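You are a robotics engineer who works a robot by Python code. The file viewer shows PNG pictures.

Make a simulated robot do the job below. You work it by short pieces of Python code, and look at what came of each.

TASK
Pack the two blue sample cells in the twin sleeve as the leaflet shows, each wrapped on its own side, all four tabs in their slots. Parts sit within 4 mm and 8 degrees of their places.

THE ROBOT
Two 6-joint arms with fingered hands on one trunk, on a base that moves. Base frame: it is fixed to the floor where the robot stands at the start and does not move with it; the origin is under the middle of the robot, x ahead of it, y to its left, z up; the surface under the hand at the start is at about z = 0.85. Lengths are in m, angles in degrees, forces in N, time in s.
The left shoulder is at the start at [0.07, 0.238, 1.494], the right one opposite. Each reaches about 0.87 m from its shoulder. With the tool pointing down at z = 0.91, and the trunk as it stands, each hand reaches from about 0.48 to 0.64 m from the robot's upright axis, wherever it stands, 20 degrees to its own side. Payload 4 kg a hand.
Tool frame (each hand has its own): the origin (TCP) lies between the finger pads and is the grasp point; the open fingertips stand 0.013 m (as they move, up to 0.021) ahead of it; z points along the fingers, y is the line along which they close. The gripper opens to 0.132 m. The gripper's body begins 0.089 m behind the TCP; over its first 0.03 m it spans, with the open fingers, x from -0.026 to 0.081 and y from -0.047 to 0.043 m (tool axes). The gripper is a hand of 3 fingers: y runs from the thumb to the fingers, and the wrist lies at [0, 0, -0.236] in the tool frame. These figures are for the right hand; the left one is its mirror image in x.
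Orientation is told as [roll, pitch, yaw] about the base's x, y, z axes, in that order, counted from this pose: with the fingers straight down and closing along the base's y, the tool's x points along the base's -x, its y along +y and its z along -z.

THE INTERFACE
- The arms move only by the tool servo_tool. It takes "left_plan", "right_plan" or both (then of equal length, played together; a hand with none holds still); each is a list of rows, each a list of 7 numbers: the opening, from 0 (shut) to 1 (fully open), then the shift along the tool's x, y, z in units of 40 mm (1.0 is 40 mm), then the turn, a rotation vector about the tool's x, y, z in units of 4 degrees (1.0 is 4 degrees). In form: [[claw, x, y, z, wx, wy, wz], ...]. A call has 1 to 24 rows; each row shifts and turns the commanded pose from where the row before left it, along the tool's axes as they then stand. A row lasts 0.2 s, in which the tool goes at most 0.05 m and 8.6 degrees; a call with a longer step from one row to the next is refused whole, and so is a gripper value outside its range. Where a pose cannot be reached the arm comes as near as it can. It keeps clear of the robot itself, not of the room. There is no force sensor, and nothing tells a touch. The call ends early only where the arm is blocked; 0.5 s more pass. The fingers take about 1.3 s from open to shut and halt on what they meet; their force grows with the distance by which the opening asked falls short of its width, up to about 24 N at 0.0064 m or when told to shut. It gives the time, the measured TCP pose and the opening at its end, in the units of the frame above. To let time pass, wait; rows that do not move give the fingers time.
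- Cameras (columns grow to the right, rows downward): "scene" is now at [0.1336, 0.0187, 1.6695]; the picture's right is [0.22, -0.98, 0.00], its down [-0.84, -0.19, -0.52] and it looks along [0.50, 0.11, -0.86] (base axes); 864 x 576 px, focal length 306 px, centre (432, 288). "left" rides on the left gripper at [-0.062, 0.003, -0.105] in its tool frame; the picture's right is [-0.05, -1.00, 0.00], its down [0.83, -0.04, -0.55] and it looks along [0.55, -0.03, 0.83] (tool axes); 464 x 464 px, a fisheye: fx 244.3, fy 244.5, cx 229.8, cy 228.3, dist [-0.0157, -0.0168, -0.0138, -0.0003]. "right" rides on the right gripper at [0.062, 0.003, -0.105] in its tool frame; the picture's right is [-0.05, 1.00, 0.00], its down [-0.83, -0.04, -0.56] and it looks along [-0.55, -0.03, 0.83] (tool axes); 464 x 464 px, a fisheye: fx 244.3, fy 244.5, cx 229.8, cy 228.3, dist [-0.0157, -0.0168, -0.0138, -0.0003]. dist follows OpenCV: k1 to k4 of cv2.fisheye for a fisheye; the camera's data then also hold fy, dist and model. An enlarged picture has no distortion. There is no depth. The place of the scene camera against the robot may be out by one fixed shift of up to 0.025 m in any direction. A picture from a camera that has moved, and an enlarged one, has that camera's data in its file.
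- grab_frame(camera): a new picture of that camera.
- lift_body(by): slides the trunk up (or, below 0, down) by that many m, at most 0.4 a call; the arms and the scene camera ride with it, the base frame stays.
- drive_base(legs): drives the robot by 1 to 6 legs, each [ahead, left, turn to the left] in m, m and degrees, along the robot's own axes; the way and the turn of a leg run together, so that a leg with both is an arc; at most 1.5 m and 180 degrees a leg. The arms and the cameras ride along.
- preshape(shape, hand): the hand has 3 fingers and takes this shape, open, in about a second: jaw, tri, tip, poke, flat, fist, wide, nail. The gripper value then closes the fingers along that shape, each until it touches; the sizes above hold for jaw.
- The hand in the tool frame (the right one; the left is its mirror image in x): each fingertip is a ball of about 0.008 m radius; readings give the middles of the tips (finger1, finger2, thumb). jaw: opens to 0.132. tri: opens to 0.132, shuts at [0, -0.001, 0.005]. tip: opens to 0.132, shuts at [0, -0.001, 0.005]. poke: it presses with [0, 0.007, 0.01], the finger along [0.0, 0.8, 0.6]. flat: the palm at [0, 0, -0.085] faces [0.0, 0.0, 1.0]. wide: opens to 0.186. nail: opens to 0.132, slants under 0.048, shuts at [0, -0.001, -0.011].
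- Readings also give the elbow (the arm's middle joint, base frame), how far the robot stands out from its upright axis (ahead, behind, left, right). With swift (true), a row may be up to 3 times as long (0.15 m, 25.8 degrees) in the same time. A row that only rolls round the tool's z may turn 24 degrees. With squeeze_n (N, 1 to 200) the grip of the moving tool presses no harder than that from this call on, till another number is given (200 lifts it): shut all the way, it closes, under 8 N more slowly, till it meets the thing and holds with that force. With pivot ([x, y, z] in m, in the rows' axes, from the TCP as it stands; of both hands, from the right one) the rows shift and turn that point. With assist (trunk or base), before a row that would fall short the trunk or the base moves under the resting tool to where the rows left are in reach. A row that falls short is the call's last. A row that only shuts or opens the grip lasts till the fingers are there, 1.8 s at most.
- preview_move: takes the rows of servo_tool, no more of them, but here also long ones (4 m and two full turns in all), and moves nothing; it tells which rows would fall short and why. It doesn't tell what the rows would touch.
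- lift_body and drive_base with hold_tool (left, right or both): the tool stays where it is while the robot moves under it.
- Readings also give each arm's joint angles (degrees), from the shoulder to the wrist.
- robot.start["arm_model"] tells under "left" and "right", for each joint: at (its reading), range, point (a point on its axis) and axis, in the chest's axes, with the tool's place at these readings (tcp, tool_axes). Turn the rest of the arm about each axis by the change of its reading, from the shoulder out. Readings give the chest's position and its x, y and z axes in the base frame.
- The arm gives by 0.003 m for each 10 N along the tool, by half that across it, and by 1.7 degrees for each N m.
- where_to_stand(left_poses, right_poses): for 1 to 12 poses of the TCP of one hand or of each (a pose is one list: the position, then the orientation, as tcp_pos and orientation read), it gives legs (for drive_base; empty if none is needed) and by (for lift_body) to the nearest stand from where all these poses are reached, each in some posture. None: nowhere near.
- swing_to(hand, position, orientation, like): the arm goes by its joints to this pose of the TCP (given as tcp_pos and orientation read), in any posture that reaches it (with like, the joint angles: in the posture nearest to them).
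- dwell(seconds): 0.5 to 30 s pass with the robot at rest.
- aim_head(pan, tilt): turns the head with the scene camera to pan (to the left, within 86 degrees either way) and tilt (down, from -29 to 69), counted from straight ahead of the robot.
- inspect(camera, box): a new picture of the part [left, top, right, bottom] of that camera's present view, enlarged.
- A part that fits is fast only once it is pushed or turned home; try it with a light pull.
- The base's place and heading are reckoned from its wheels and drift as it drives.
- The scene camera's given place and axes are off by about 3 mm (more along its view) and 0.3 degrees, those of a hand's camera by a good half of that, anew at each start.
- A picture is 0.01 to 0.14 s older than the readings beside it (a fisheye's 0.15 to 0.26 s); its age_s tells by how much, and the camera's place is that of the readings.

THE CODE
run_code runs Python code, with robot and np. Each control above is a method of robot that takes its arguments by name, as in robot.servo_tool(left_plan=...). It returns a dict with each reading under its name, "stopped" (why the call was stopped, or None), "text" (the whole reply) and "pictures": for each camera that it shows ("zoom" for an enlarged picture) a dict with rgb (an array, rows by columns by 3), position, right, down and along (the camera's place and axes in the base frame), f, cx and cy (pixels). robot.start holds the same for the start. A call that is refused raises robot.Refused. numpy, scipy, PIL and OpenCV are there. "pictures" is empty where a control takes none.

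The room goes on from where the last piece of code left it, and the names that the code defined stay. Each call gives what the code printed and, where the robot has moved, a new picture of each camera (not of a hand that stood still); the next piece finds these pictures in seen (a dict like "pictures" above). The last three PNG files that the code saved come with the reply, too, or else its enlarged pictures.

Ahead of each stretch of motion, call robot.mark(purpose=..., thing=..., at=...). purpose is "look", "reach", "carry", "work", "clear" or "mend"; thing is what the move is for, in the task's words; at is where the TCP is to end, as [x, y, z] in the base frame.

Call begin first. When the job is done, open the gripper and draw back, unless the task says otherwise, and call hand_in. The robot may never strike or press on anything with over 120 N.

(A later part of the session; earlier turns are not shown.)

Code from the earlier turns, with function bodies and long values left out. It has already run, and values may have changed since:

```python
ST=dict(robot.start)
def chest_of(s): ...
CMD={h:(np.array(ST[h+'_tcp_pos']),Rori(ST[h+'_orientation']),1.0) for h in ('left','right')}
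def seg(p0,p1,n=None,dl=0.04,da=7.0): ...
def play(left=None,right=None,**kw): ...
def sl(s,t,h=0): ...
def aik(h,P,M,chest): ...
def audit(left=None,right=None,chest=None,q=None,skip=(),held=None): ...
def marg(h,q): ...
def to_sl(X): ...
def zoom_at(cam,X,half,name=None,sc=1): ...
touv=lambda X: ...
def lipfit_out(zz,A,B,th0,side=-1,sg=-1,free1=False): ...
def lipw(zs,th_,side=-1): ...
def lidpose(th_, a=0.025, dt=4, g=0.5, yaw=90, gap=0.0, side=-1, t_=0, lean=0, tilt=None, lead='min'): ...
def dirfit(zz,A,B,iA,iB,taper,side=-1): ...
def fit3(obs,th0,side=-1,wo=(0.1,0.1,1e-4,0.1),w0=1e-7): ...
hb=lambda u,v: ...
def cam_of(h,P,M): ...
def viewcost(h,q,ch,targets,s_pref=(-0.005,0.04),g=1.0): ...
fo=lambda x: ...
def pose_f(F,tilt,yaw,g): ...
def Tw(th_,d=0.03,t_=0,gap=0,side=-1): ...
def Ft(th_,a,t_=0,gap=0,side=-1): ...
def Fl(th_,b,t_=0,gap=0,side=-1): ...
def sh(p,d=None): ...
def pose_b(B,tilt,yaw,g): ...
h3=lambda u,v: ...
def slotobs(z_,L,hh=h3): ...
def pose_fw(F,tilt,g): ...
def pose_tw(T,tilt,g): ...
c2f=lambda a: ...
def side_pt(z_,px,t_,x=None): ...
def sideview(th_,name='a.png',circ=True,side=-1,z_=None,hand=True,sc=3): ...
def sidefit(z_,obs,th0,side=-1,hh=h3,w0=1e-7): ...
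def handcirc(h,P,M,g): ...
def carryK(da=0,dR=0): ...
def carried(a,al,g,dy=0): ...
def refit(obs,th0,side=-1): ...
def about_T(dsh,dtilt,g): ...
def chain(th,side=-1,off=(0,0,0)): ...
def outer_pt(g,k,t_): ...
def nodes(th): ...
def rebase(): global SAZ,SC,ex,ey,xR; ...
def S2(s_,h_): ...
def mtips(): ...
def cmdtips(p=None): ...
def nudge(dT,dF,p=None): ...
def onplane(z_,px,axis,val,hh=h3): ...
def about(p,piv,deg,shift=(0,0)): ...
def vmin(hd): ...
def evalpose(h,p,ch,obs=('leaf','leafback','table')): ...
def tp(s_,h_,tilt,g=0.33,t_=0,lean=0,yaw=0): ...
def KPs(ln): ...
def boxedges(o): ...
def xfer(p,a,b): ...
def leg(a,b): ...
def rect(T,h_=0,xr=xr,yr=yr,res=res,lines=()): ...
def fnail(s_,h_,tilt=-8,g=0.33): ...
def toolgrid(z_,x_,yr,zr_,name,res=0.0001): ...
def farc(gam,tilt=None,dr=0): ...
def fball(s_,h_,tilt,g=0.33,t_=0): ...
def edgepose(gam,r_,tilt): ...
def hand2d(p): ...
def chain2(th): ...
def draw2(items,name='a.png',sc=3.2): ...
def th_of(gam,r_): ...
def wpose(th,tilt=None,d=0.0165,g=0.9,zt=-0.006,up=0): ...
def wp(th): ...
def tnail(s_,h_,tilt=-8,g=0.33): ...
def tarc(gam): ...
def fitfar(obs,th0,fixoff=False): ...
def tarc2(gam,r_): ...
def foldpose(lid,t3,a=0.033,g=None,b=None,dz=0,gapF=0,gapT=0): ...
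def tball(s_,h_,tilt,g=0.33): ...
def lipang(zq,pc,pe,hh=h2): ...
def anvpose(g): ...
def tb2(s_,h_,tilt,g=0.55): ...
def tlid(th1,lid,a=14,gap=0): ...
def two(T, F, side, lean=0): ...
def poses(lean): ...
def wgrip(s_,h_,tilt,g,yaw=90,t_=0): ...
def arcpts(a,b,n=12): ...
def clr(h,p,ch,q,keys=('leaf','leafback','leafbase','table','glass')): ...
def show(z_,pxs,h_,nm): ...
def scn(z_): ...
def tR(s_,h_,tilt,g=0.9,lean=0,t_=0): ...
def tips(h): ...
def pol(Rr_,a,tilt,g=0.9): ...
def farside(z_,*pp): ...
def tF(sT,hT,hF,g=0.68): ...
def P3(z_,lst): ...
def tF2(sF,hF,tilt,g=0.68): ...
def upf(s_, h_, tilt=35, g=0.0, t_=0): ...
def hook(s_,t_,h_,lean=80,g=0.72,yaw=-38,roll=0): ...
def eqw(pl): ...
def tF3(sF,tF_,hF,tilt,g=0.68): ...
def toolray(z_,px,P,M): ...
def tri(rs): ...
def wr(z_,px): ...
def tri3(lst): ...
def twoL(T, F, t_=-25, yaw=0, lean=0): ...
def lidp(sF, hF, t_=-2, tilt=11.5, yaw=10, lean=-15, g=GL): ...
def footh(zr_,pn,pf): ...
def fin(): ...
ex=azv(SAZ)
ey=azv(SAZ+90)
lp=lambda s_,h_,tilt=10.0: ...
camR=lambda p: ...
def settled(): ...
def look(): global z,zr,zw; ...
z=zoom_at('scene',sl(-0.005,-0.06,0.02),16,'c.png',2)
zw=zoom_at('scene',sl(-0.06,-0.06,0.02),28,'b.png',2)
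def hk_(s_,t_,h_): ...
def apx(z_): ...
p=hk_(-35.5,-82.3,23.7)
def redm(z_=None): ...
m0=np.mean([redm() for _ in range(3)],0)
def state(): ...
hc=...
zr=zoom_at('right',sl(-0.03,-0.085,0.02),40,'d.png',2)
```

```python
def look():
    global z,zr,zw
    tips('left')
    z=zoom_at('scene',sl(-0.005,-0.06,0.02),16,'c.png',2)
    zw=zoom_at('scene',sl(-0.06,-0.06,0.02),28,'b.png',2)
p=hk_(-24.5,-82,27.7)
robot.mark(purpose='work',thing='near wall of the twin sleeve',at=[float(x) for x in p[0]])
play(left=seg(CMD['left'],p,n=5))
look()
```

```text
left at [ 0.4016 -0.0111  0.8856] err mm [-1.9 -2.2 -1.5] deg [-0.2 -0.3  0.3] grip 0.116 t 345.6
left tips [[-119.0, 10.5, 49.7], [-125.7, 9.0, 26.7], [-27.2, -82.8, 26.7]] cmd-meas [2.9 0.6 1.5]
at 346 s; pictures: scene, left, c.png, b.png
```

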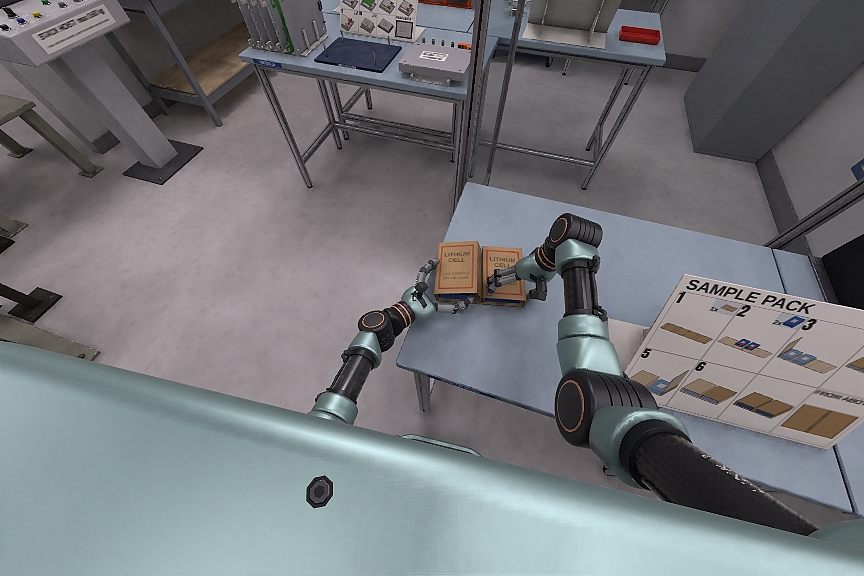

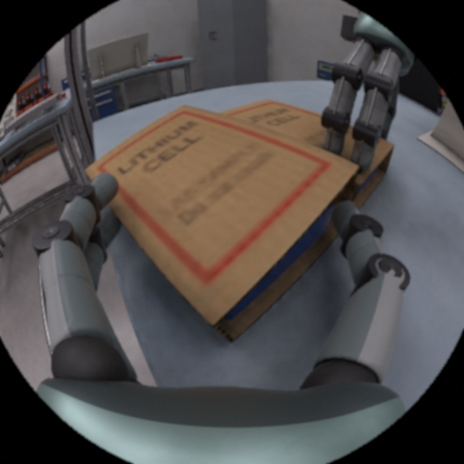

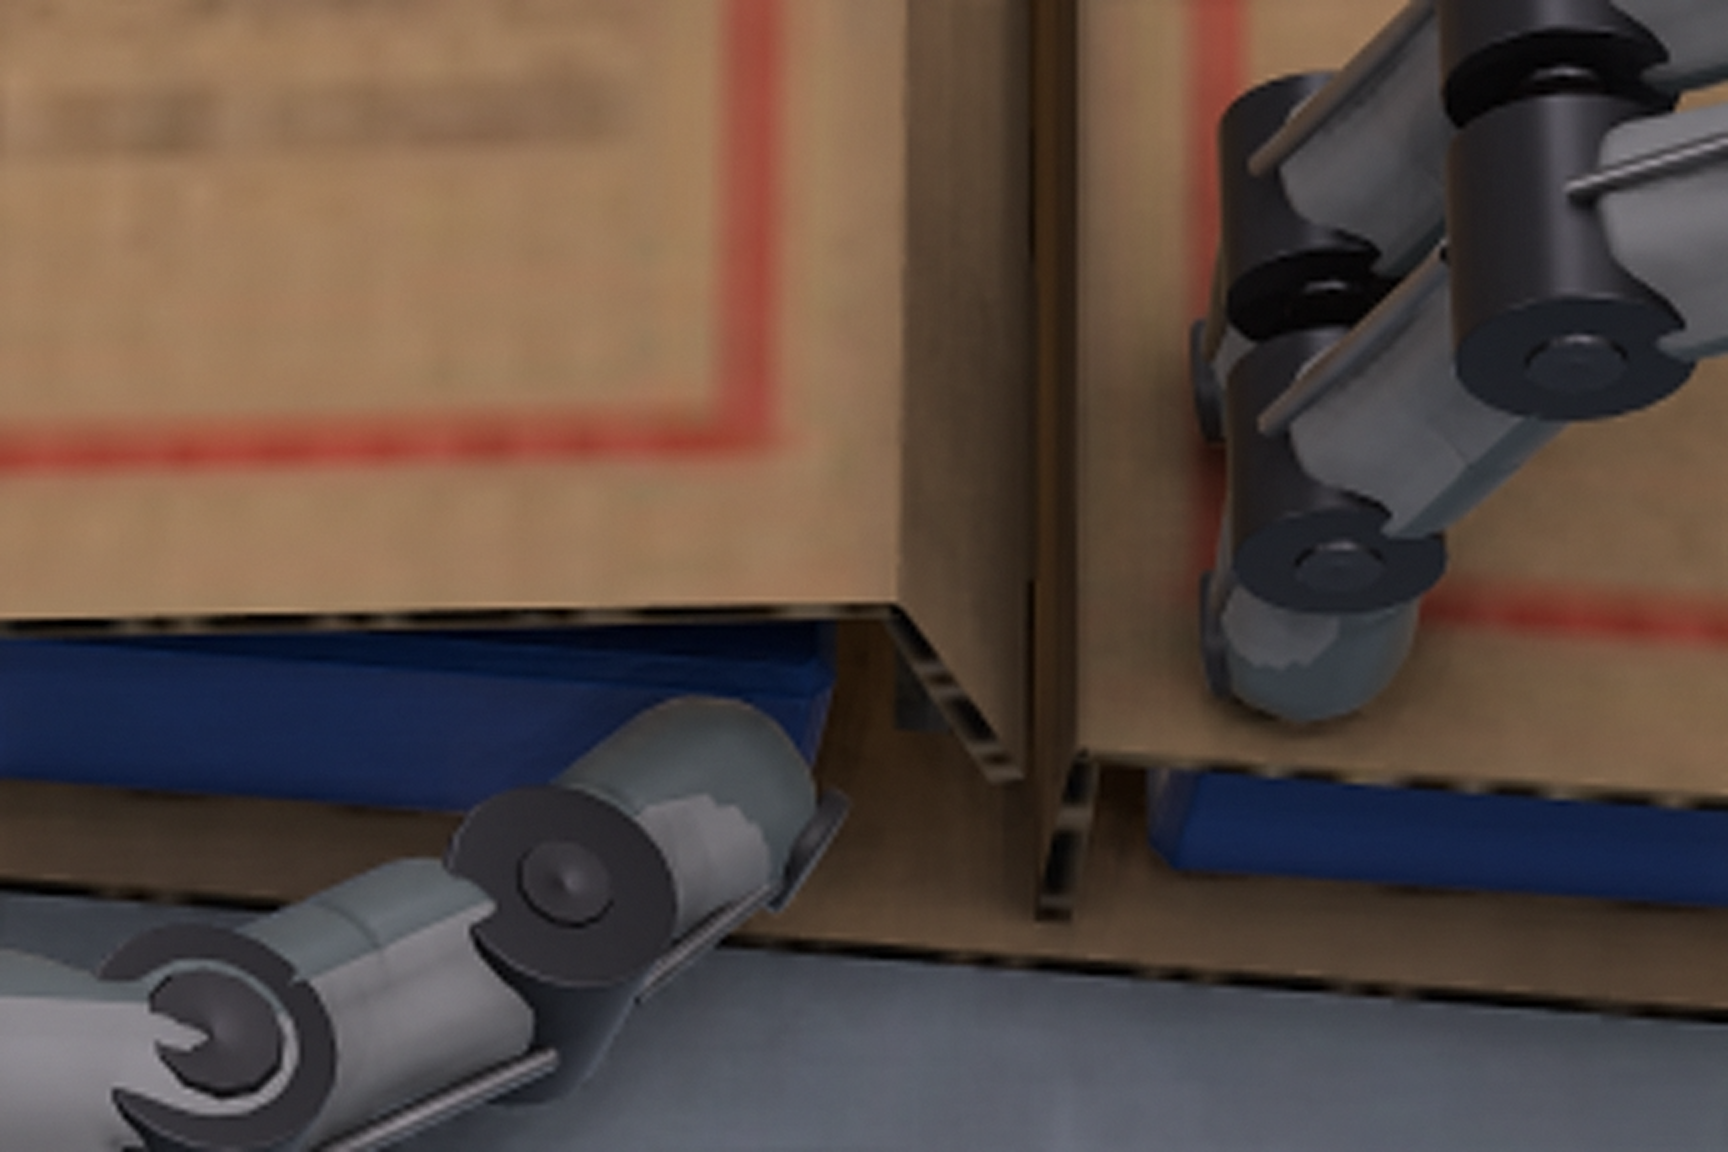

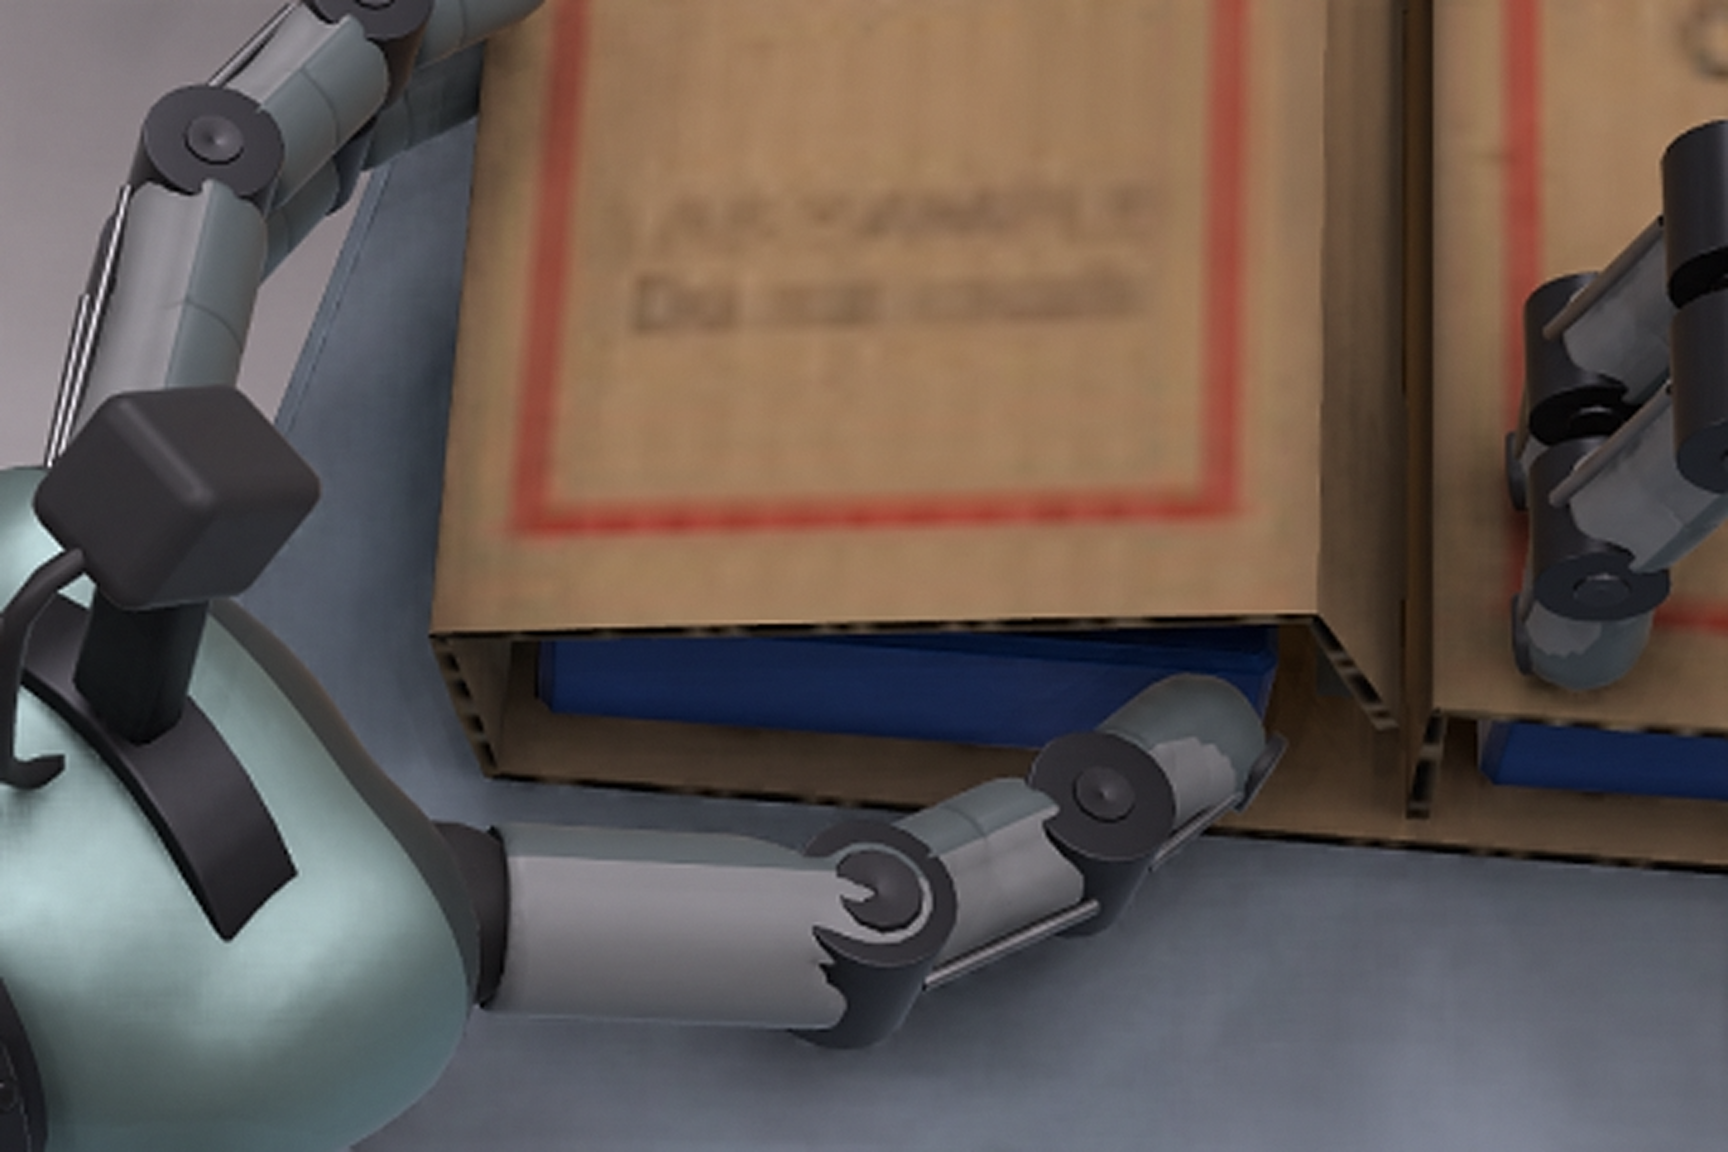

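```python
p=hk_(-19.5,-82.5,28.0)
robot.mark(purpose='work',thing='near wall of the twin sleeve',at=[float(x) for x in p[0]])
play(left=seg(CMD['left'],p,n=4))
look(); tips('right')
```

```text
left at [ 0.4042 -0.0093  0.8853] err mm [-3.6 -3.  -2.1] deg [-0.2 -0.1  0.4] grip 0.1167 t 346.9
left tips [[-115.9, 10.3, 49.6], [-122.0, 9.6, 25.6], [-24.0, -82.8, 26.3]] cmd-meas [4.7 0.2 2.1]
right tips [[18.2, -70.5, 42.0], [18.6, -46.5, 42.1], [120.2, -57.9, 11.0]] cmd-meas [-0.9  0.6 -5.9]
at 348 s; pictures: scene, left, c.png, b.png
```

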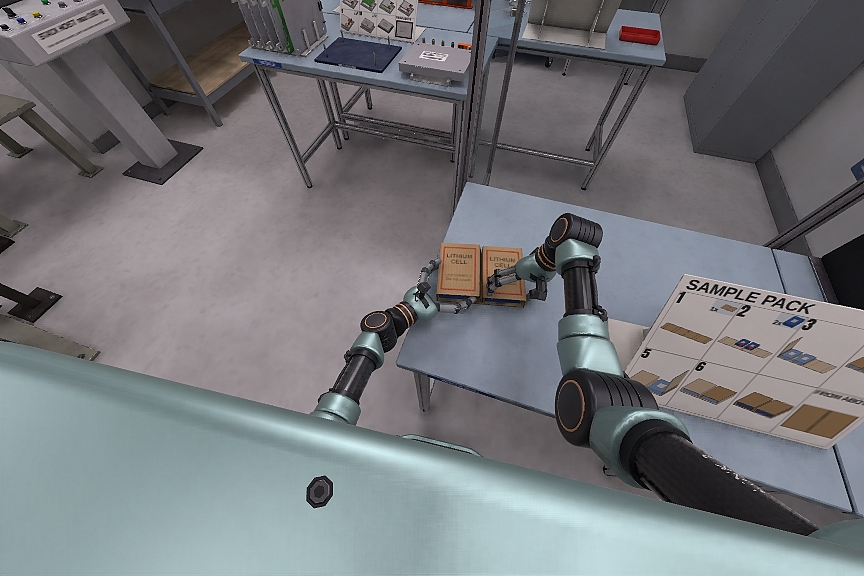

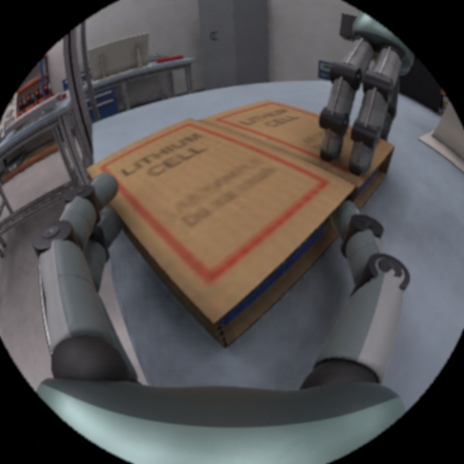

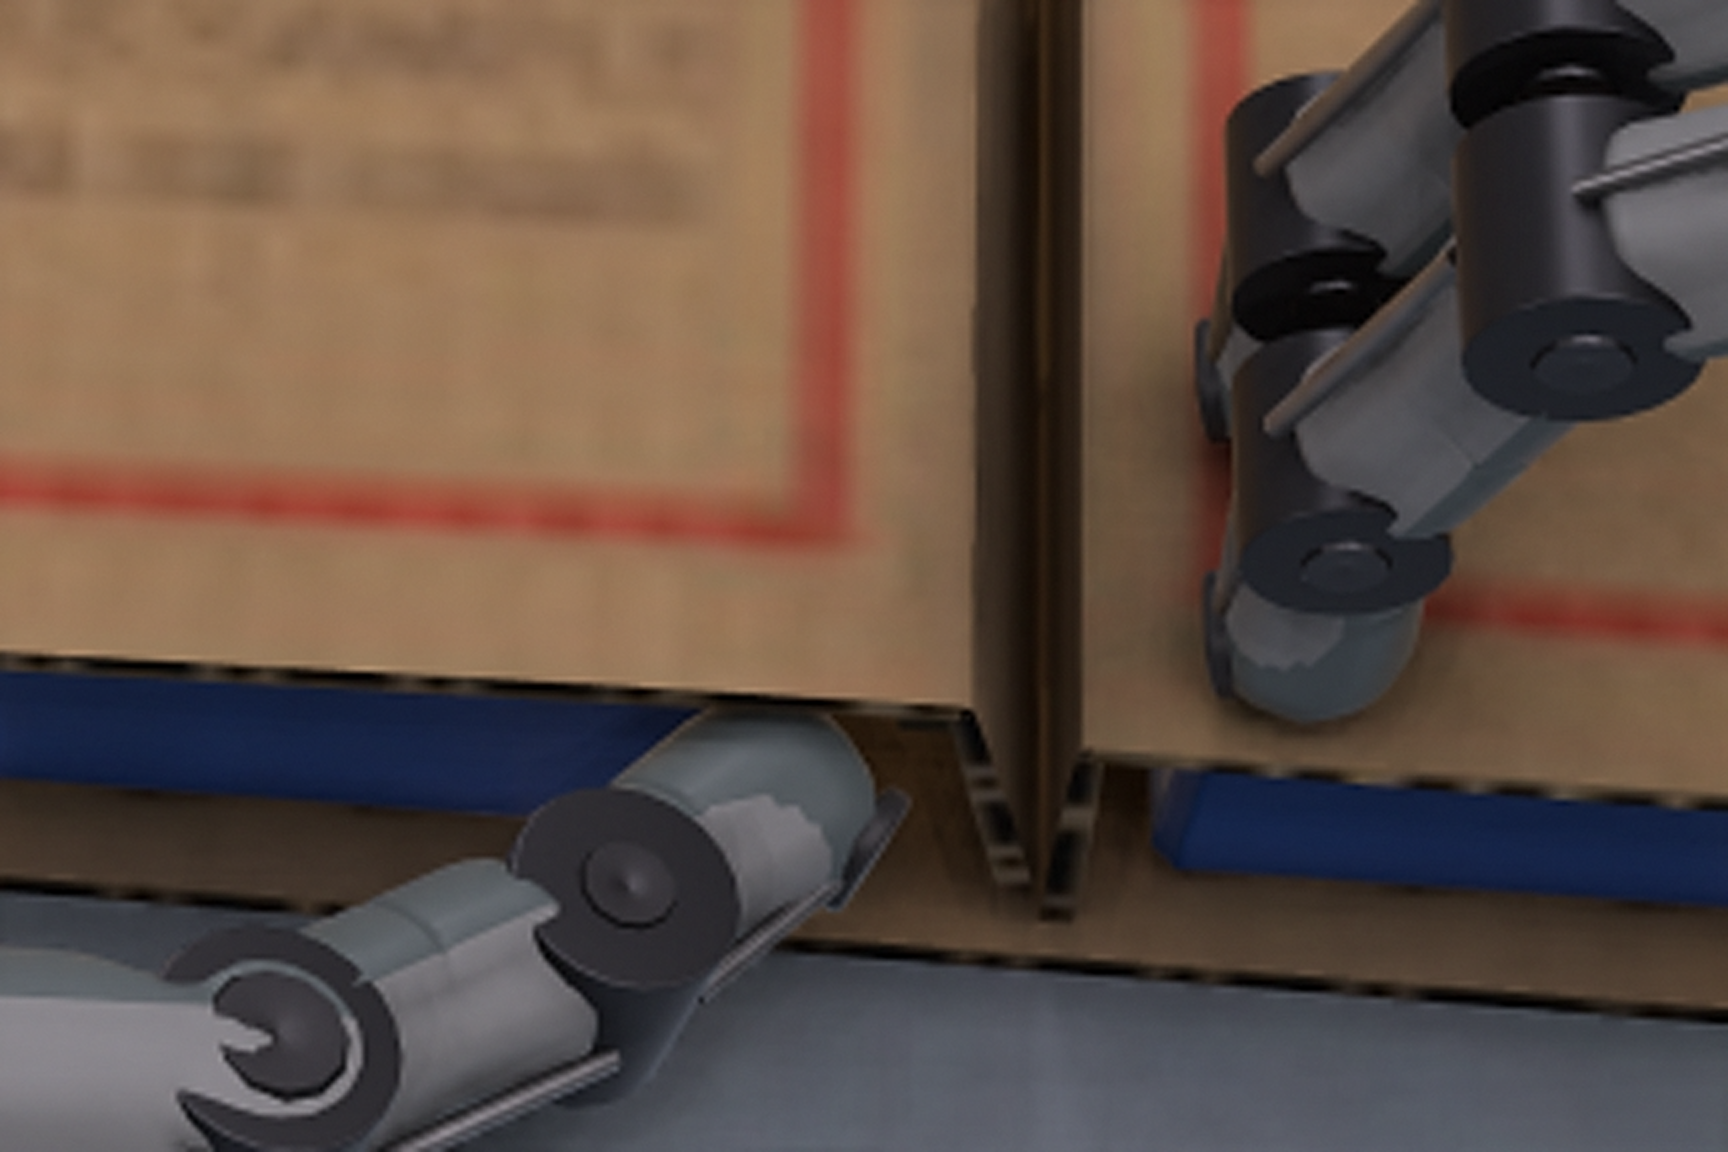

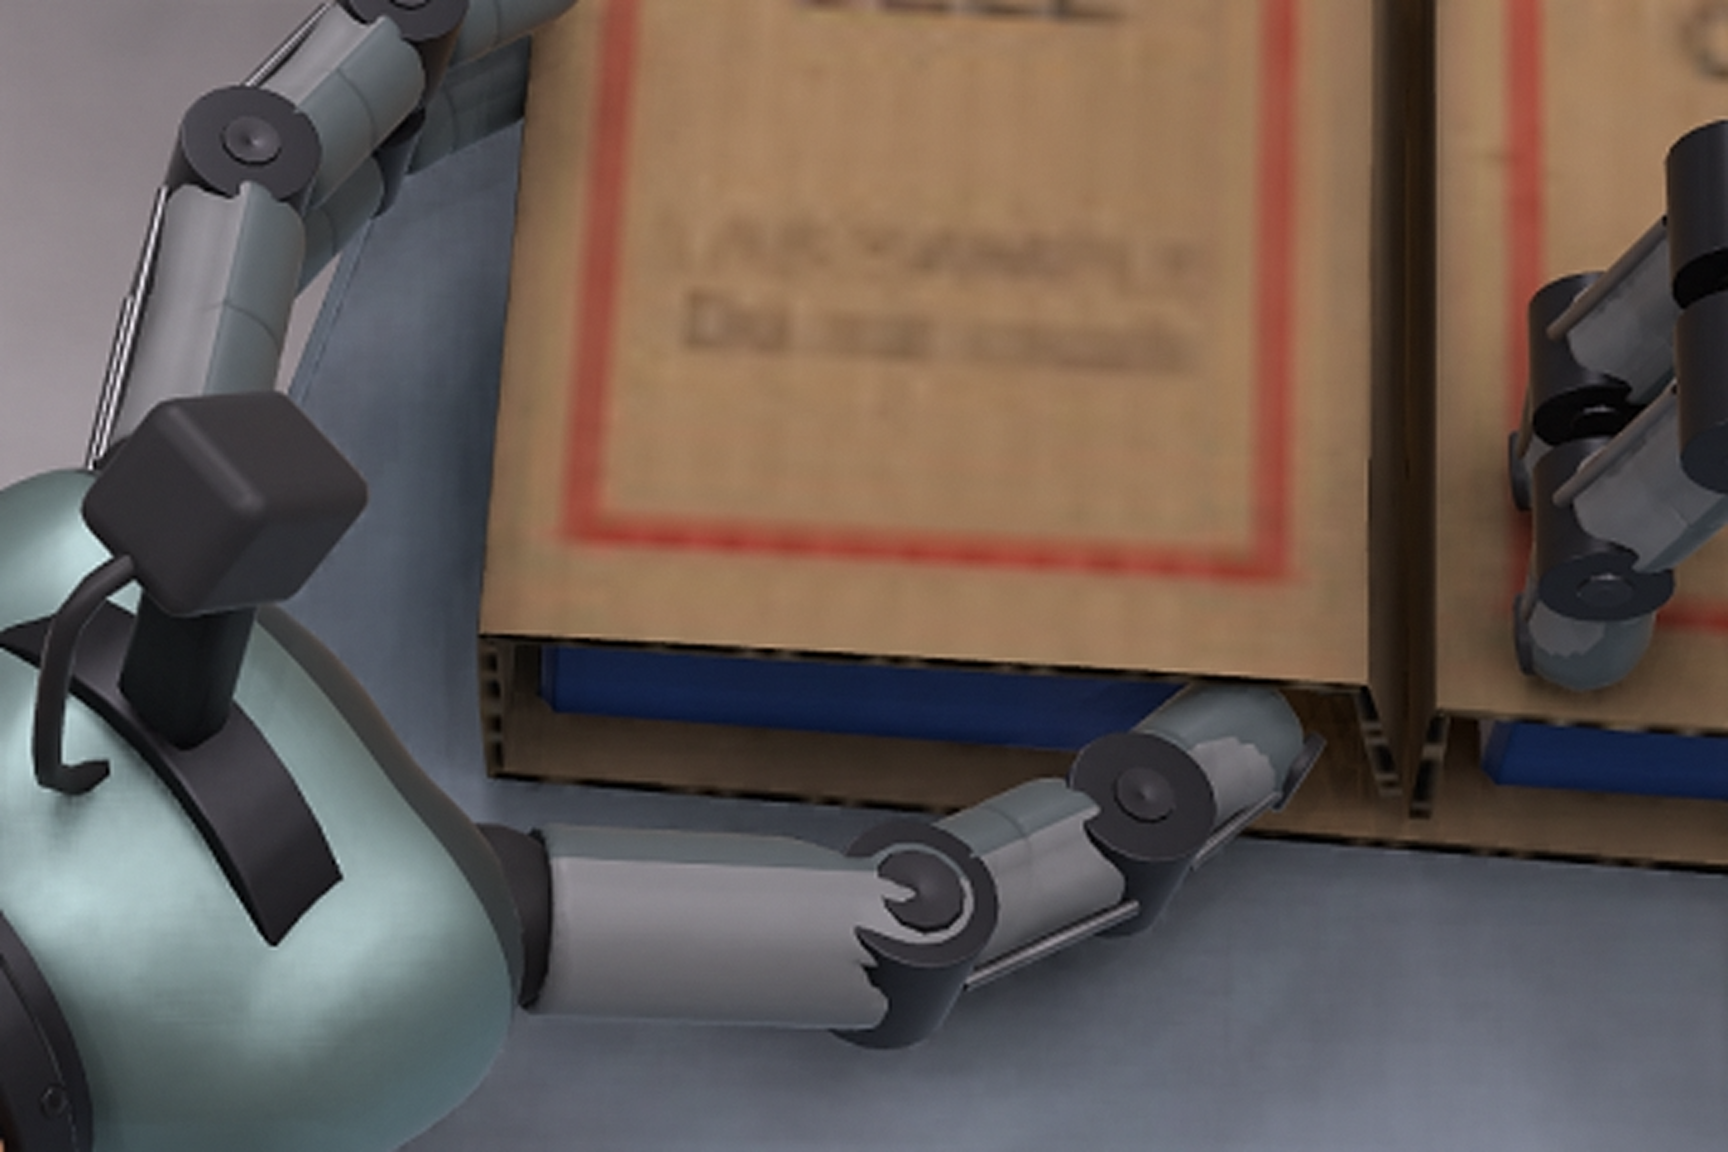

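```python
import inspect as _i
look(); tips('right')
print(ST['left_joints'] if 'left_joints' in ST else [k for k in ST.keys()])
zoom_at('scene',sl(-0.0,-0.0,0.02),90,'a.png',1)
```

```text
left tips [[-115.9, 10.3, 49.6], [-122.0, 9.6, 25.6], [-24.0, -82.8, 26.3]] cmd-meas [4.7 0.2 2.1]
right tips [[18.2, -70.5, 42.0], [18.6, -46.5, 42.1], [120.2, -57.9, 11.0]] cmd-meas [-0.9  0.6 -5.9]
['stopped', 'text', 'clock', 'left_tcp_pos', 'left_orientation', 'left_grip_width', 'left_shape', 'left_fingertips', 'left_joint angles', 'left_elbow', 'right_tcp_pos', 'right_orientation', 'right_grip_width', 'right_shape', 'right_fingertips', 'right_joint angles', 'right_elbow', 'trunk travel left (down, up)', 'robot x, y, heading', 'stands out', 'chest position', 'chest axes', 'head pan, tilt', 'pictures', 'arm_model', "right joints allow a turn about the tool's z of", "left joints allow a turn about the tool's z of", 'taken']
at 348 s; pictures: c.png, b.png, a.png
```

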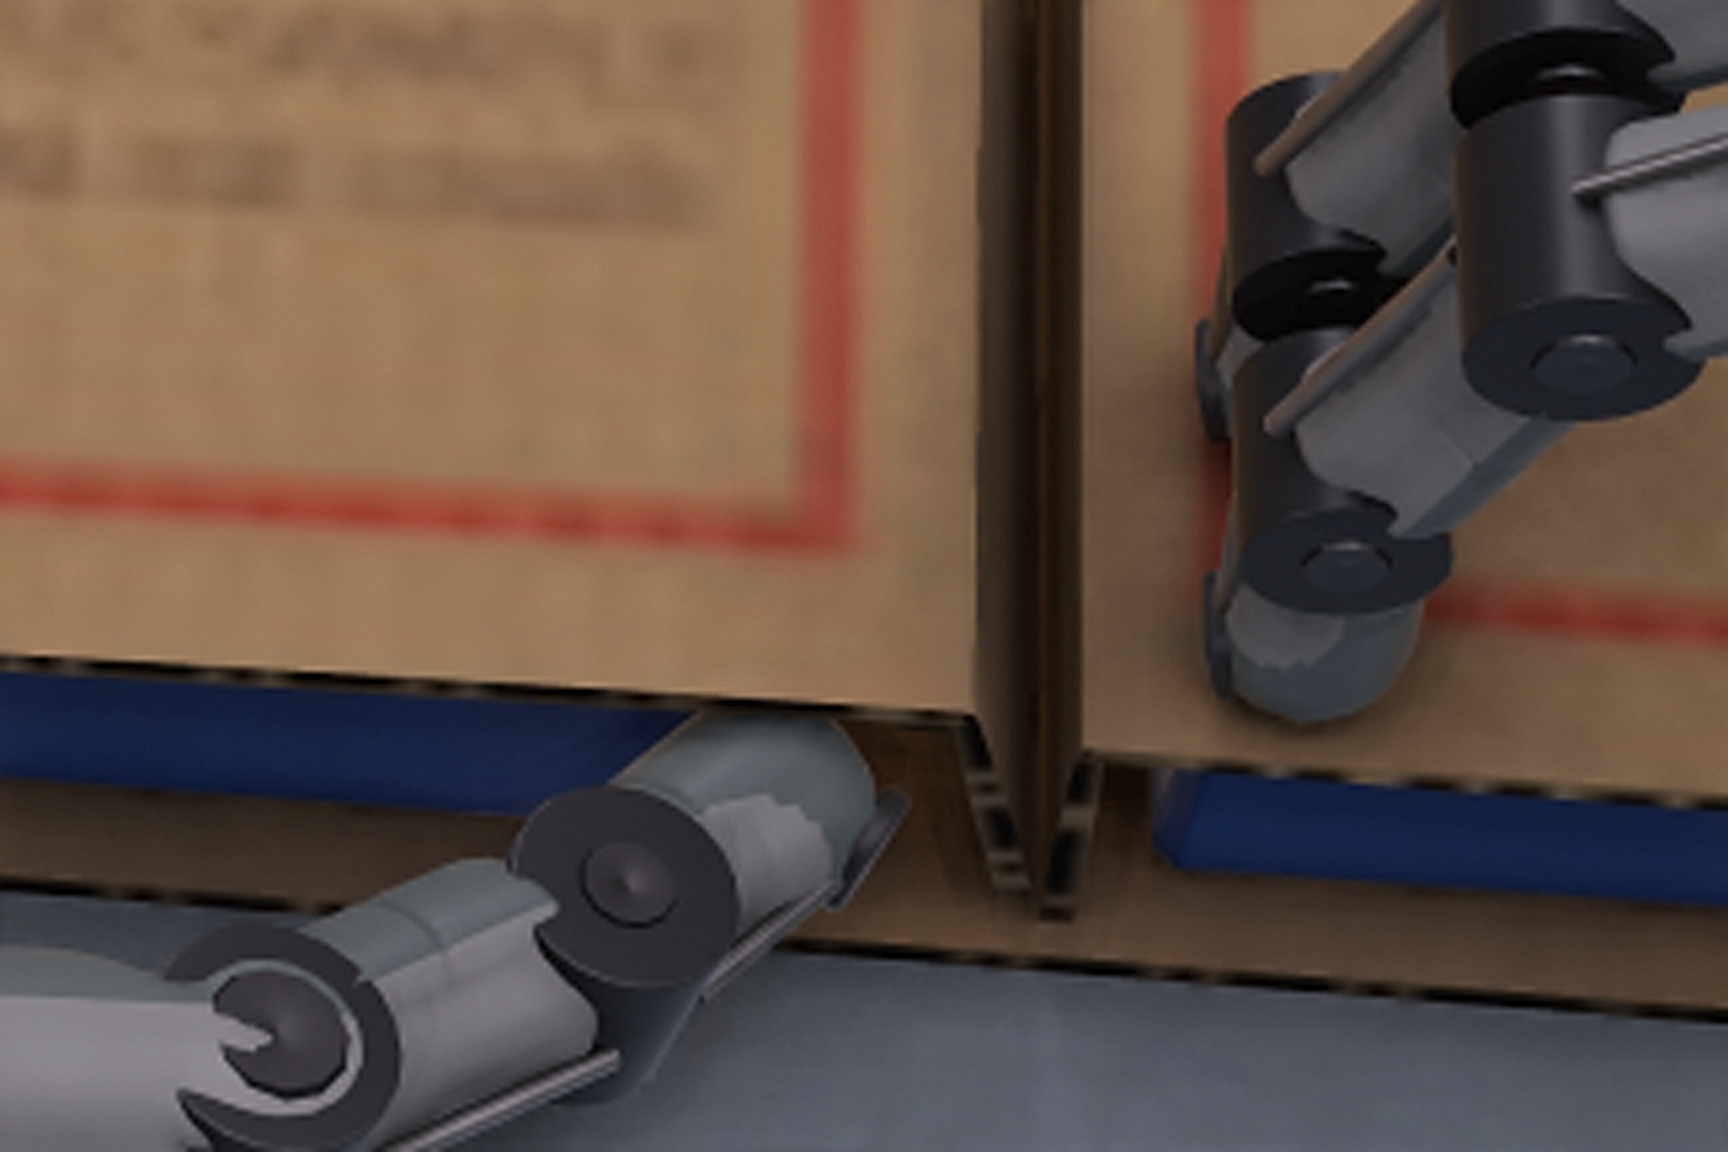

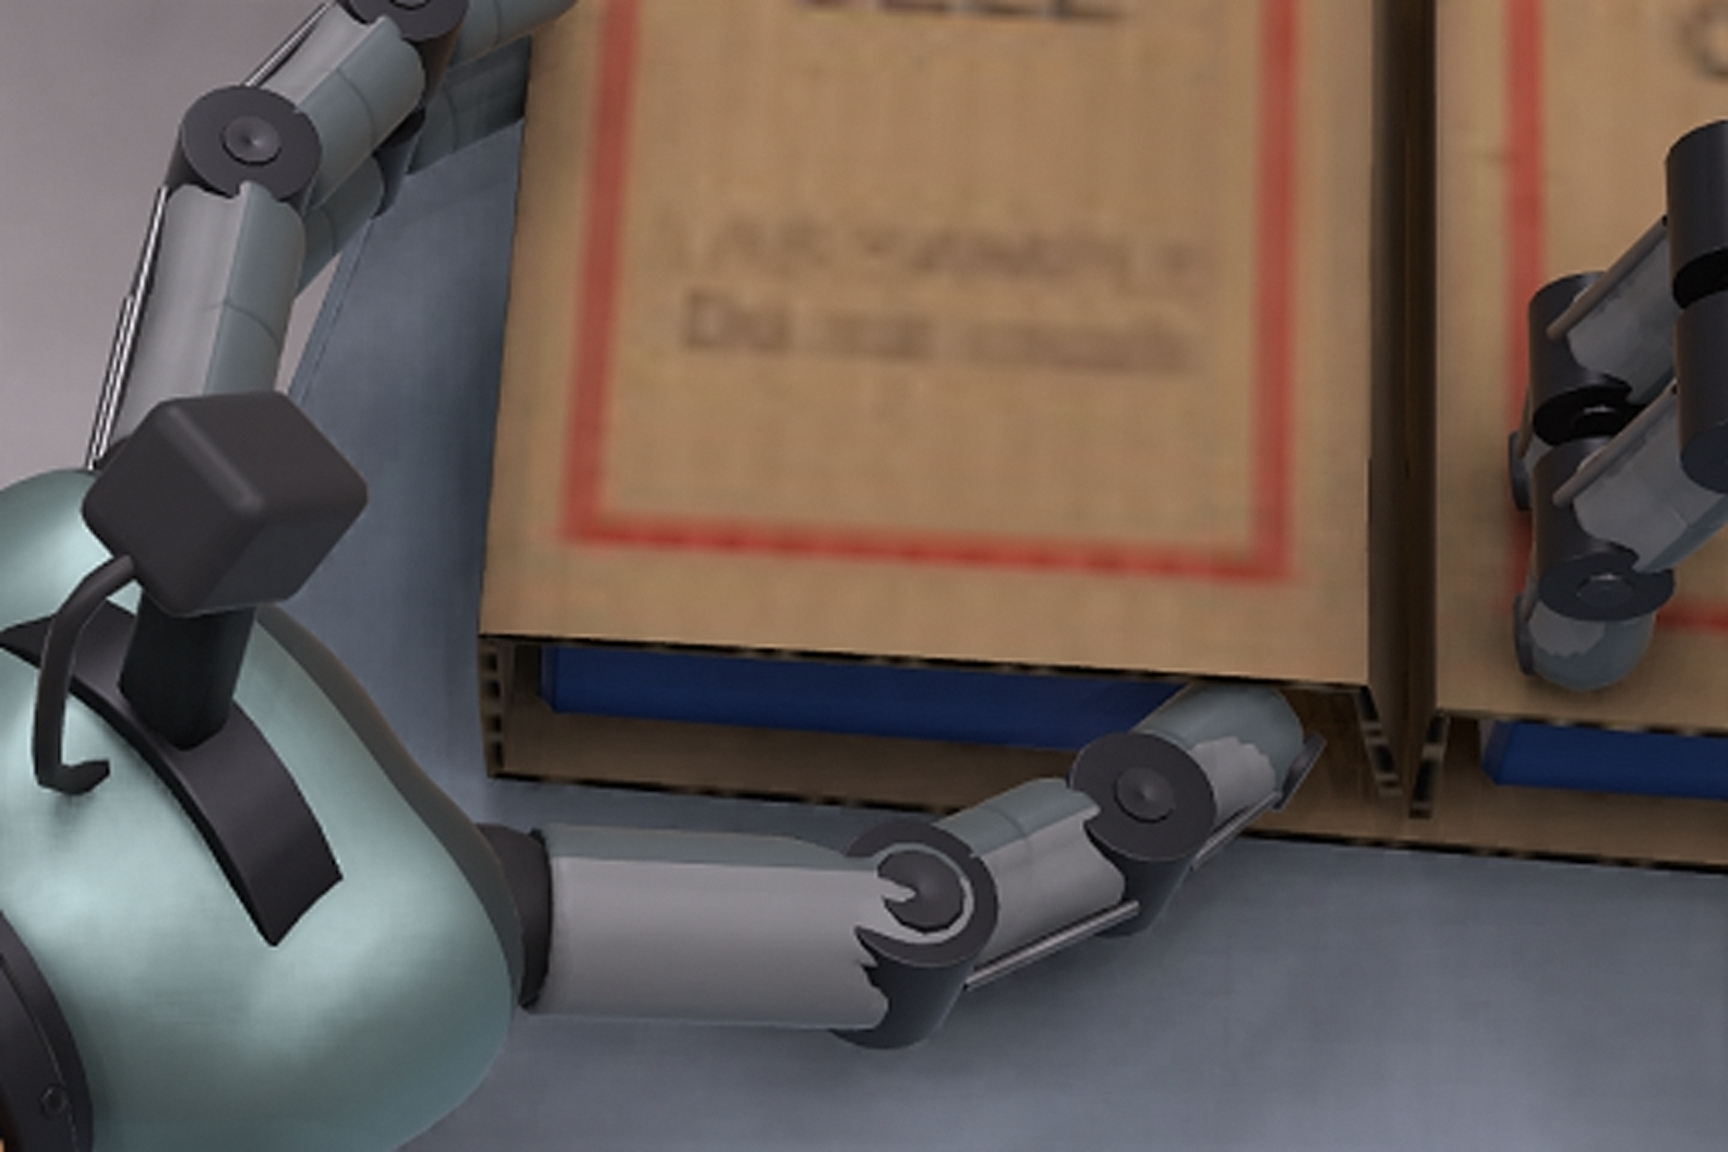

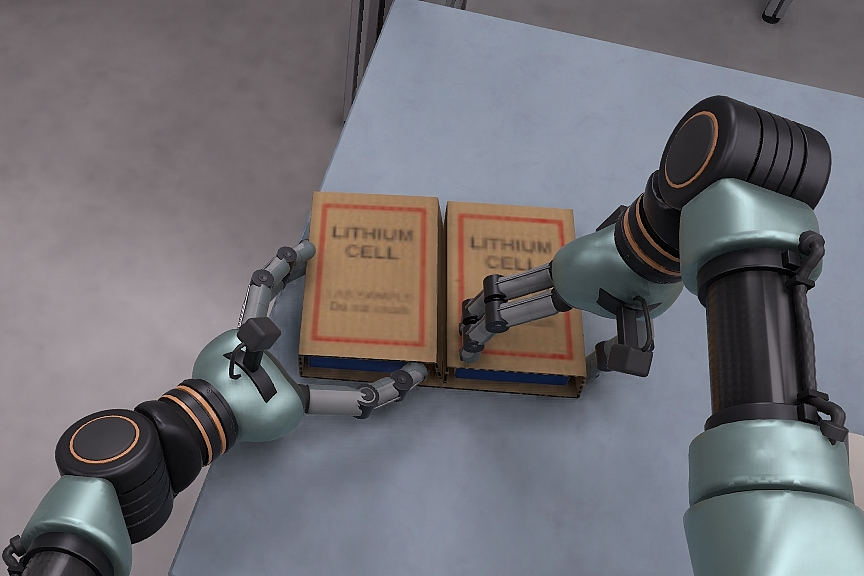

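```python
ch=chest_of(ST)
def blockh(p):
    P,M,g=p
    pts=np.array([[0.040,y,z] for y in(-0.015,0.015) for z in(-0.108,-0.138)]+[[0.028,y,z] for y in(-0.04,0.04) for z in(-0.09,-0.138)])
    X=P+pts@M.T
    return np.round([to_sl(x)[2] for x in X[:4]],0).min(), np.round([to_sl(x)[2] for x in X[4:]],0).min()
print('now',blockh(CMD['left']), ST['left_joint angles'])
for lean in (79,74,70,65):
  for yaw in (-38,-43,-48):
    for g in (0.8,0.9):
      for roll in (5.5,):
        p=hook(1,-87,11,lean,g,yaw,roll)
        qs=aik('left',p[0],p[1],ch)
        if not qs: print(lean,yaw,g,'none'); continue
        q=max(qs,key=lambda q:marg('left',q))
        f=[to_sl(p[0]+p[1]@np.array([sx,g*0.093+0.0085,0.001])).round() for sx in(0.012,-0.012)]
        print(lean,yaw,g,roll,'marg',round(marg('left',q),1),q.round(),'block',blockh(p),f)
print(ST['left_fingertips'])
```

```text
now (np.float64(15.0), np.float64(21.0)) [-5.7, -6.9, 0.0, 74.9, 94.4, -33.0, -26.5]
79 -38 0.8 5.5 marg -0.6 [ -4.  -9.   0.  69. 103. -29. -37.] block (np.float64(-1.0), np.float64(5.0)) [array([-130.,   16.,   15.]), array([-125.,   18.,   38.])]
79 -38 0.9 5.5 marg 2.5 [ -3.  -8.   0.  69. 103. -29. -36.] block (np.float64(0.0), np.float64(6.0)) [array([-144.,   28.,   17.]), array([-140.,   30.,   40.])]
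79 -43 0.8 5.5 marg 5.0 [ -1.  -8.   0.  66. 100. -33. -34.] block (np.float64(-1.0), np.float64(5.0)) [array([-120.,   27.,   15.]), array([-116.,   29.,   38.])]
79 -43 0.9 5.5 marg 7.8 [ -0.  -7.   0.  66. 100. -33. -33.] block (np.float64(0.0), np.float64(6.0)) [array([-134.,   40.,   17.]), array([-129.,   42.,   40.])]
79 -48 0.8 5.5 marg 9.8 [  2.  -6.   0.  63.  98. -38. -32.] block (np.float64(-1.0), np.float64(5.0)) [array([-110.,   37.,   15.]), array([-105.,   39.,   38.])]
79 -48 0.9 5.5 marg 12.4 [  3.  -5.   0.  62.  98. -38. -31.] block (np.float64(0.0), np.float64(6.0)) [array([-122.,   51.,   17.]), array([-117.,   53.,   40.])]
74 -38 0.8 5.5 marg -3.3 [ -5. -10.   0.  74.  85. -26. -20.] block (np.float64(9.0), np.float64(13.0)) [array([-130.,   16.,   15.]), array([-124.,   20.,   38.])]
74 -38 0.9 5.5 marg -0.1 [ -4.  -9.   0.  74.  85. -26. -19.] block (np.float64(10.0), np.float64(14.0)) [array([-144.,   28.,   17.]), array([-138.,   32.,   40.])]
74 -43 0.8 5.5 marg 2.5 [ -2.  -8.   0.  72.  84. -31. -18.] block (np.float64(9.0), np.float64(13.0)) [array([-120.,   27.,   15.]), array([-114.,   31.,   38.])]
74 -43 0.9 5.5 marg 5.5 [ -1.  -7.   0.  71.  84. -31. -18.] block (np.float64(10.0), np.float64(14.0)) [array([-133.,   40.,   17.]), array([-127.,   44.,   40.])]
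74 -48 0.8 5.5 marg 7.5 [  1.  -7.   0.  68.  84. -36. -18.] block (np.float64(9.0), np.float64(13.0)) [array([-110.,   38.,   15.]), array([-103.,   40.,   38.])]
74 -48 0.9 5.5 marg 10.3 [  2.  -6.   0.  67.  84. -36. -18.] block (np.float64(10.0), np.float64(14.0)) [array([-122.,   52.,   17.]), array([-115.,   54.,   40.])]
70 -38 0.8 5.5 marg -5.8 [ -5. -11.   0.  77.  69. -26.  -5.] block (np.float64(17.0), np.float64(20.0)) [array([-130.,   17.,   15.]), array([-123.,   22.,   37.])]
70 -38 0.9 5.5 marg -2.4 [ -5. -10.   0.  77.  69. -27.  -4.] block (np.float64(18.0), np.float64(21.0)) [array([-144.,   29.,   16.]), array([-137.,   34.,   39.])]
70 -43 0.8 5.5 marg 0.2 [ -3.  -9.   0.  75.  70. -31.  -6.] block (np.float64(17.0), np.float64(20.0)) [array([-120.,   28.,   15.]), array([-113.,   32.,   37.])]
70 -43 0.9 5.5 marg 3.3 [ -2.  -8.   0.  74.  71. -31.  -6.] block (np.float64(18.0), np.float64(21.0)) [array([-133.,   41.,   16.]), array([-126.,   45.,   39.])]
70 -48 0.8 5.5 marg 5.3 [  1.  -7.   0.  72.  72. -36.  -8.] block (np.float64(17.0), np.float64(20.0)) [array([-110.,   38.,   15.]), array([-102.,   42.,   37.])]
70 -48 0.9 5.5 marg 8.2 [  2.  -6.   0.  71.  73. -36.  -7.] block (np.float64(18.0), np.float64(21.0)) [array([-121.,   52.,   16.]), array([-114.,   56.,   39.])]
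65 -38 0.8 5.5 marg -9.2 [ -5. -12.   0.  81.  51. -29.  11.] block (np.float64(27.0), np.float64(28.0)) [array([-129.,   17.,   15.]), array([-121.,   23.,   36.])]
65 -38 0.9 5.5 marg -5.6 [ -5. -11.   0.  80.  52. -29.  12.] block (np.float64(28.0), np.float64(29.0)) [array([-143.,   29.,   16.]), array([-135.,   35.,   38.])]
65 -43 0.8 5.5 marg -3.1 [ -3. -10.   0.  78.  55. -33.   8.] block (np.float64(27.0), np.float64(28.0)) [array([-120.,   28.,   15.]), array([-111.,   34.,   36.])]
65 -43 0.9 5.5 marg 0.2 [ -2.  -9.   0.  78.  56. -33.   8.] block (np.float64(28.0), np.float64(29.0)) [array([-133.,   41.,   16.]), array([-124.,   47.,   38.])]
65 -48 0.8 5.5 marg 2.1 [  0.  -8.   0.  75.  58. -37.   5.] block (np.float64(27.0), np.float64(28.0)) [array([-109.,   38.,   15.]), array([-100.,   43.,   36.])]
65 -48 0.9 5.5 marg 5.1 [  2.  -7.   0.  75.  59. -38.   5.] block (np.float64(28.0), np.float64(29.0)) [array([-121.,   52.,   16.]), array([-112.,   57.,   38.])]
[[-0.0119, 0.0655, 0.0052], [0.0128, 0.0672, 0.0052], [-0.0002, -0.0669, 0.0036]]
at 348 s; pictures: none, as the robot has not moved
```

```python
HK3=dict(lean=73,yaw=-45,roll=5.5,g=0.95)
def h3(s_,t_,h_):
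    p=hook(s_,t_,h_,**HK3); return (p[0]-p[1][:,2]*0.003,p[1],p[2])
a=CMD['left']; b=hk_(-26,-86,25); c=hk_(-28,-96,22); d=h3(-0.5,-94,13)
mid=(c[0]*0.5+d[0]*0.5-ey*0.004-ex*0.004,seg(c,d,n=2)[0][1],0.80)
pl=seg(a,b,n=2)+seg(b,c,n=2)+seg(c,mid,n=3)+seg(mid,d,n=3)+[d]
for p in pl:
    f=[to_sl(p[0]+p[1]@np.array(v)).round(1).tolist() for v in([0.012,p[2]*0.093+0.0085,0.005],[-0.012,p[2]*0.093+0.0085,0.005],[0,-(p[2]*0.093+0.009),0.004])]
    print(f)
audit(left=eqw(pl))
PL=pl
```

```text
[[-119.5, 7.5, 27.1], [-114.7, 9.3, 50.5], [-22.8, -84.2, 26.5]]
[[-122.8, 5.8, 25.6], [-118.0, 7.5, 49.0], [-26.0, -86.0, 25.0]]
[[-123.8, 0.8, 24.1], [-119.0, 2.5, 47.5], [-27.0, -91.0, 23.5]]
[[-124.8, -4.2, 22.6], [-120.0, -2.5, 46.0], [-28.0, -96.0, 22.0]]
[[-128.4, 2.9, 22.1], [-123.3, 5.0, 45.4], [-24.3, -97.2, 20.4]]
[[-132.0, 10.2, 21.5], [-126.6, 12.4, 44.8], [-20.6, -98.4, 18.9]]
[[-135.6, 17.4, 21.0], [-129.9, 20.0, 44.2], [-17.0, -99.8, 17.3]]
[[-135.7, 26.8, 20.4], [-129.8, 29.6, 43.5], [-11.5, -97.8, 15.9]]
[[-135.9, 36.1, 19.7], [-129.6, 39.2, 42.7], [-6.0, -95.9, 14.4]]
[[-135.9, 45.6, 19.1], [-129.4, 48.9, 41.9], [-0.5, -94.0, 13.0]]
[[-135.9, 45.6, 19.1], [-129.4, 48.9, 41.9], [-0.5, -94.0, 13.0]]
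left 11 rows; unreachable 0 margin 7.9 maxstep 3.0 end q [ -2.  -6.   0.  73.  80. -34. -13.]
  clear {'table': -0.012, 'glass': 0.359, 'leaf': 0.321, 'leafback': 0.359, 'leafbase': 0.313, 'cellN': 0.001, 'cellF': 0.016, 'packN': -0.008, 'packF': 0.003}
  arm-arm 0.021 at row 9
at 348 s; pictures: none, as the robot has not moved
```

```python
robot.mark(purpose='reach',thing='near lip of the twin sleeve',at=PL[-1][0].tolist())
play(left=PL); look()
```

```text
left at [0.399  0.0043 0.8739] err mm [-1.1  0.2 -1.6] deg [-0.1 -0.2 -0. ] grip 0.1758 t 350.2
left tips [[-138.8, 40.1, 44.5], [-145.5, 36.1, 21.8], [-11.6, -103.1, 16.8]] cmd-meas [ 0.7 -0.8  1.6]
at 350 s; pictures: scene, left, c.png, b.png
```

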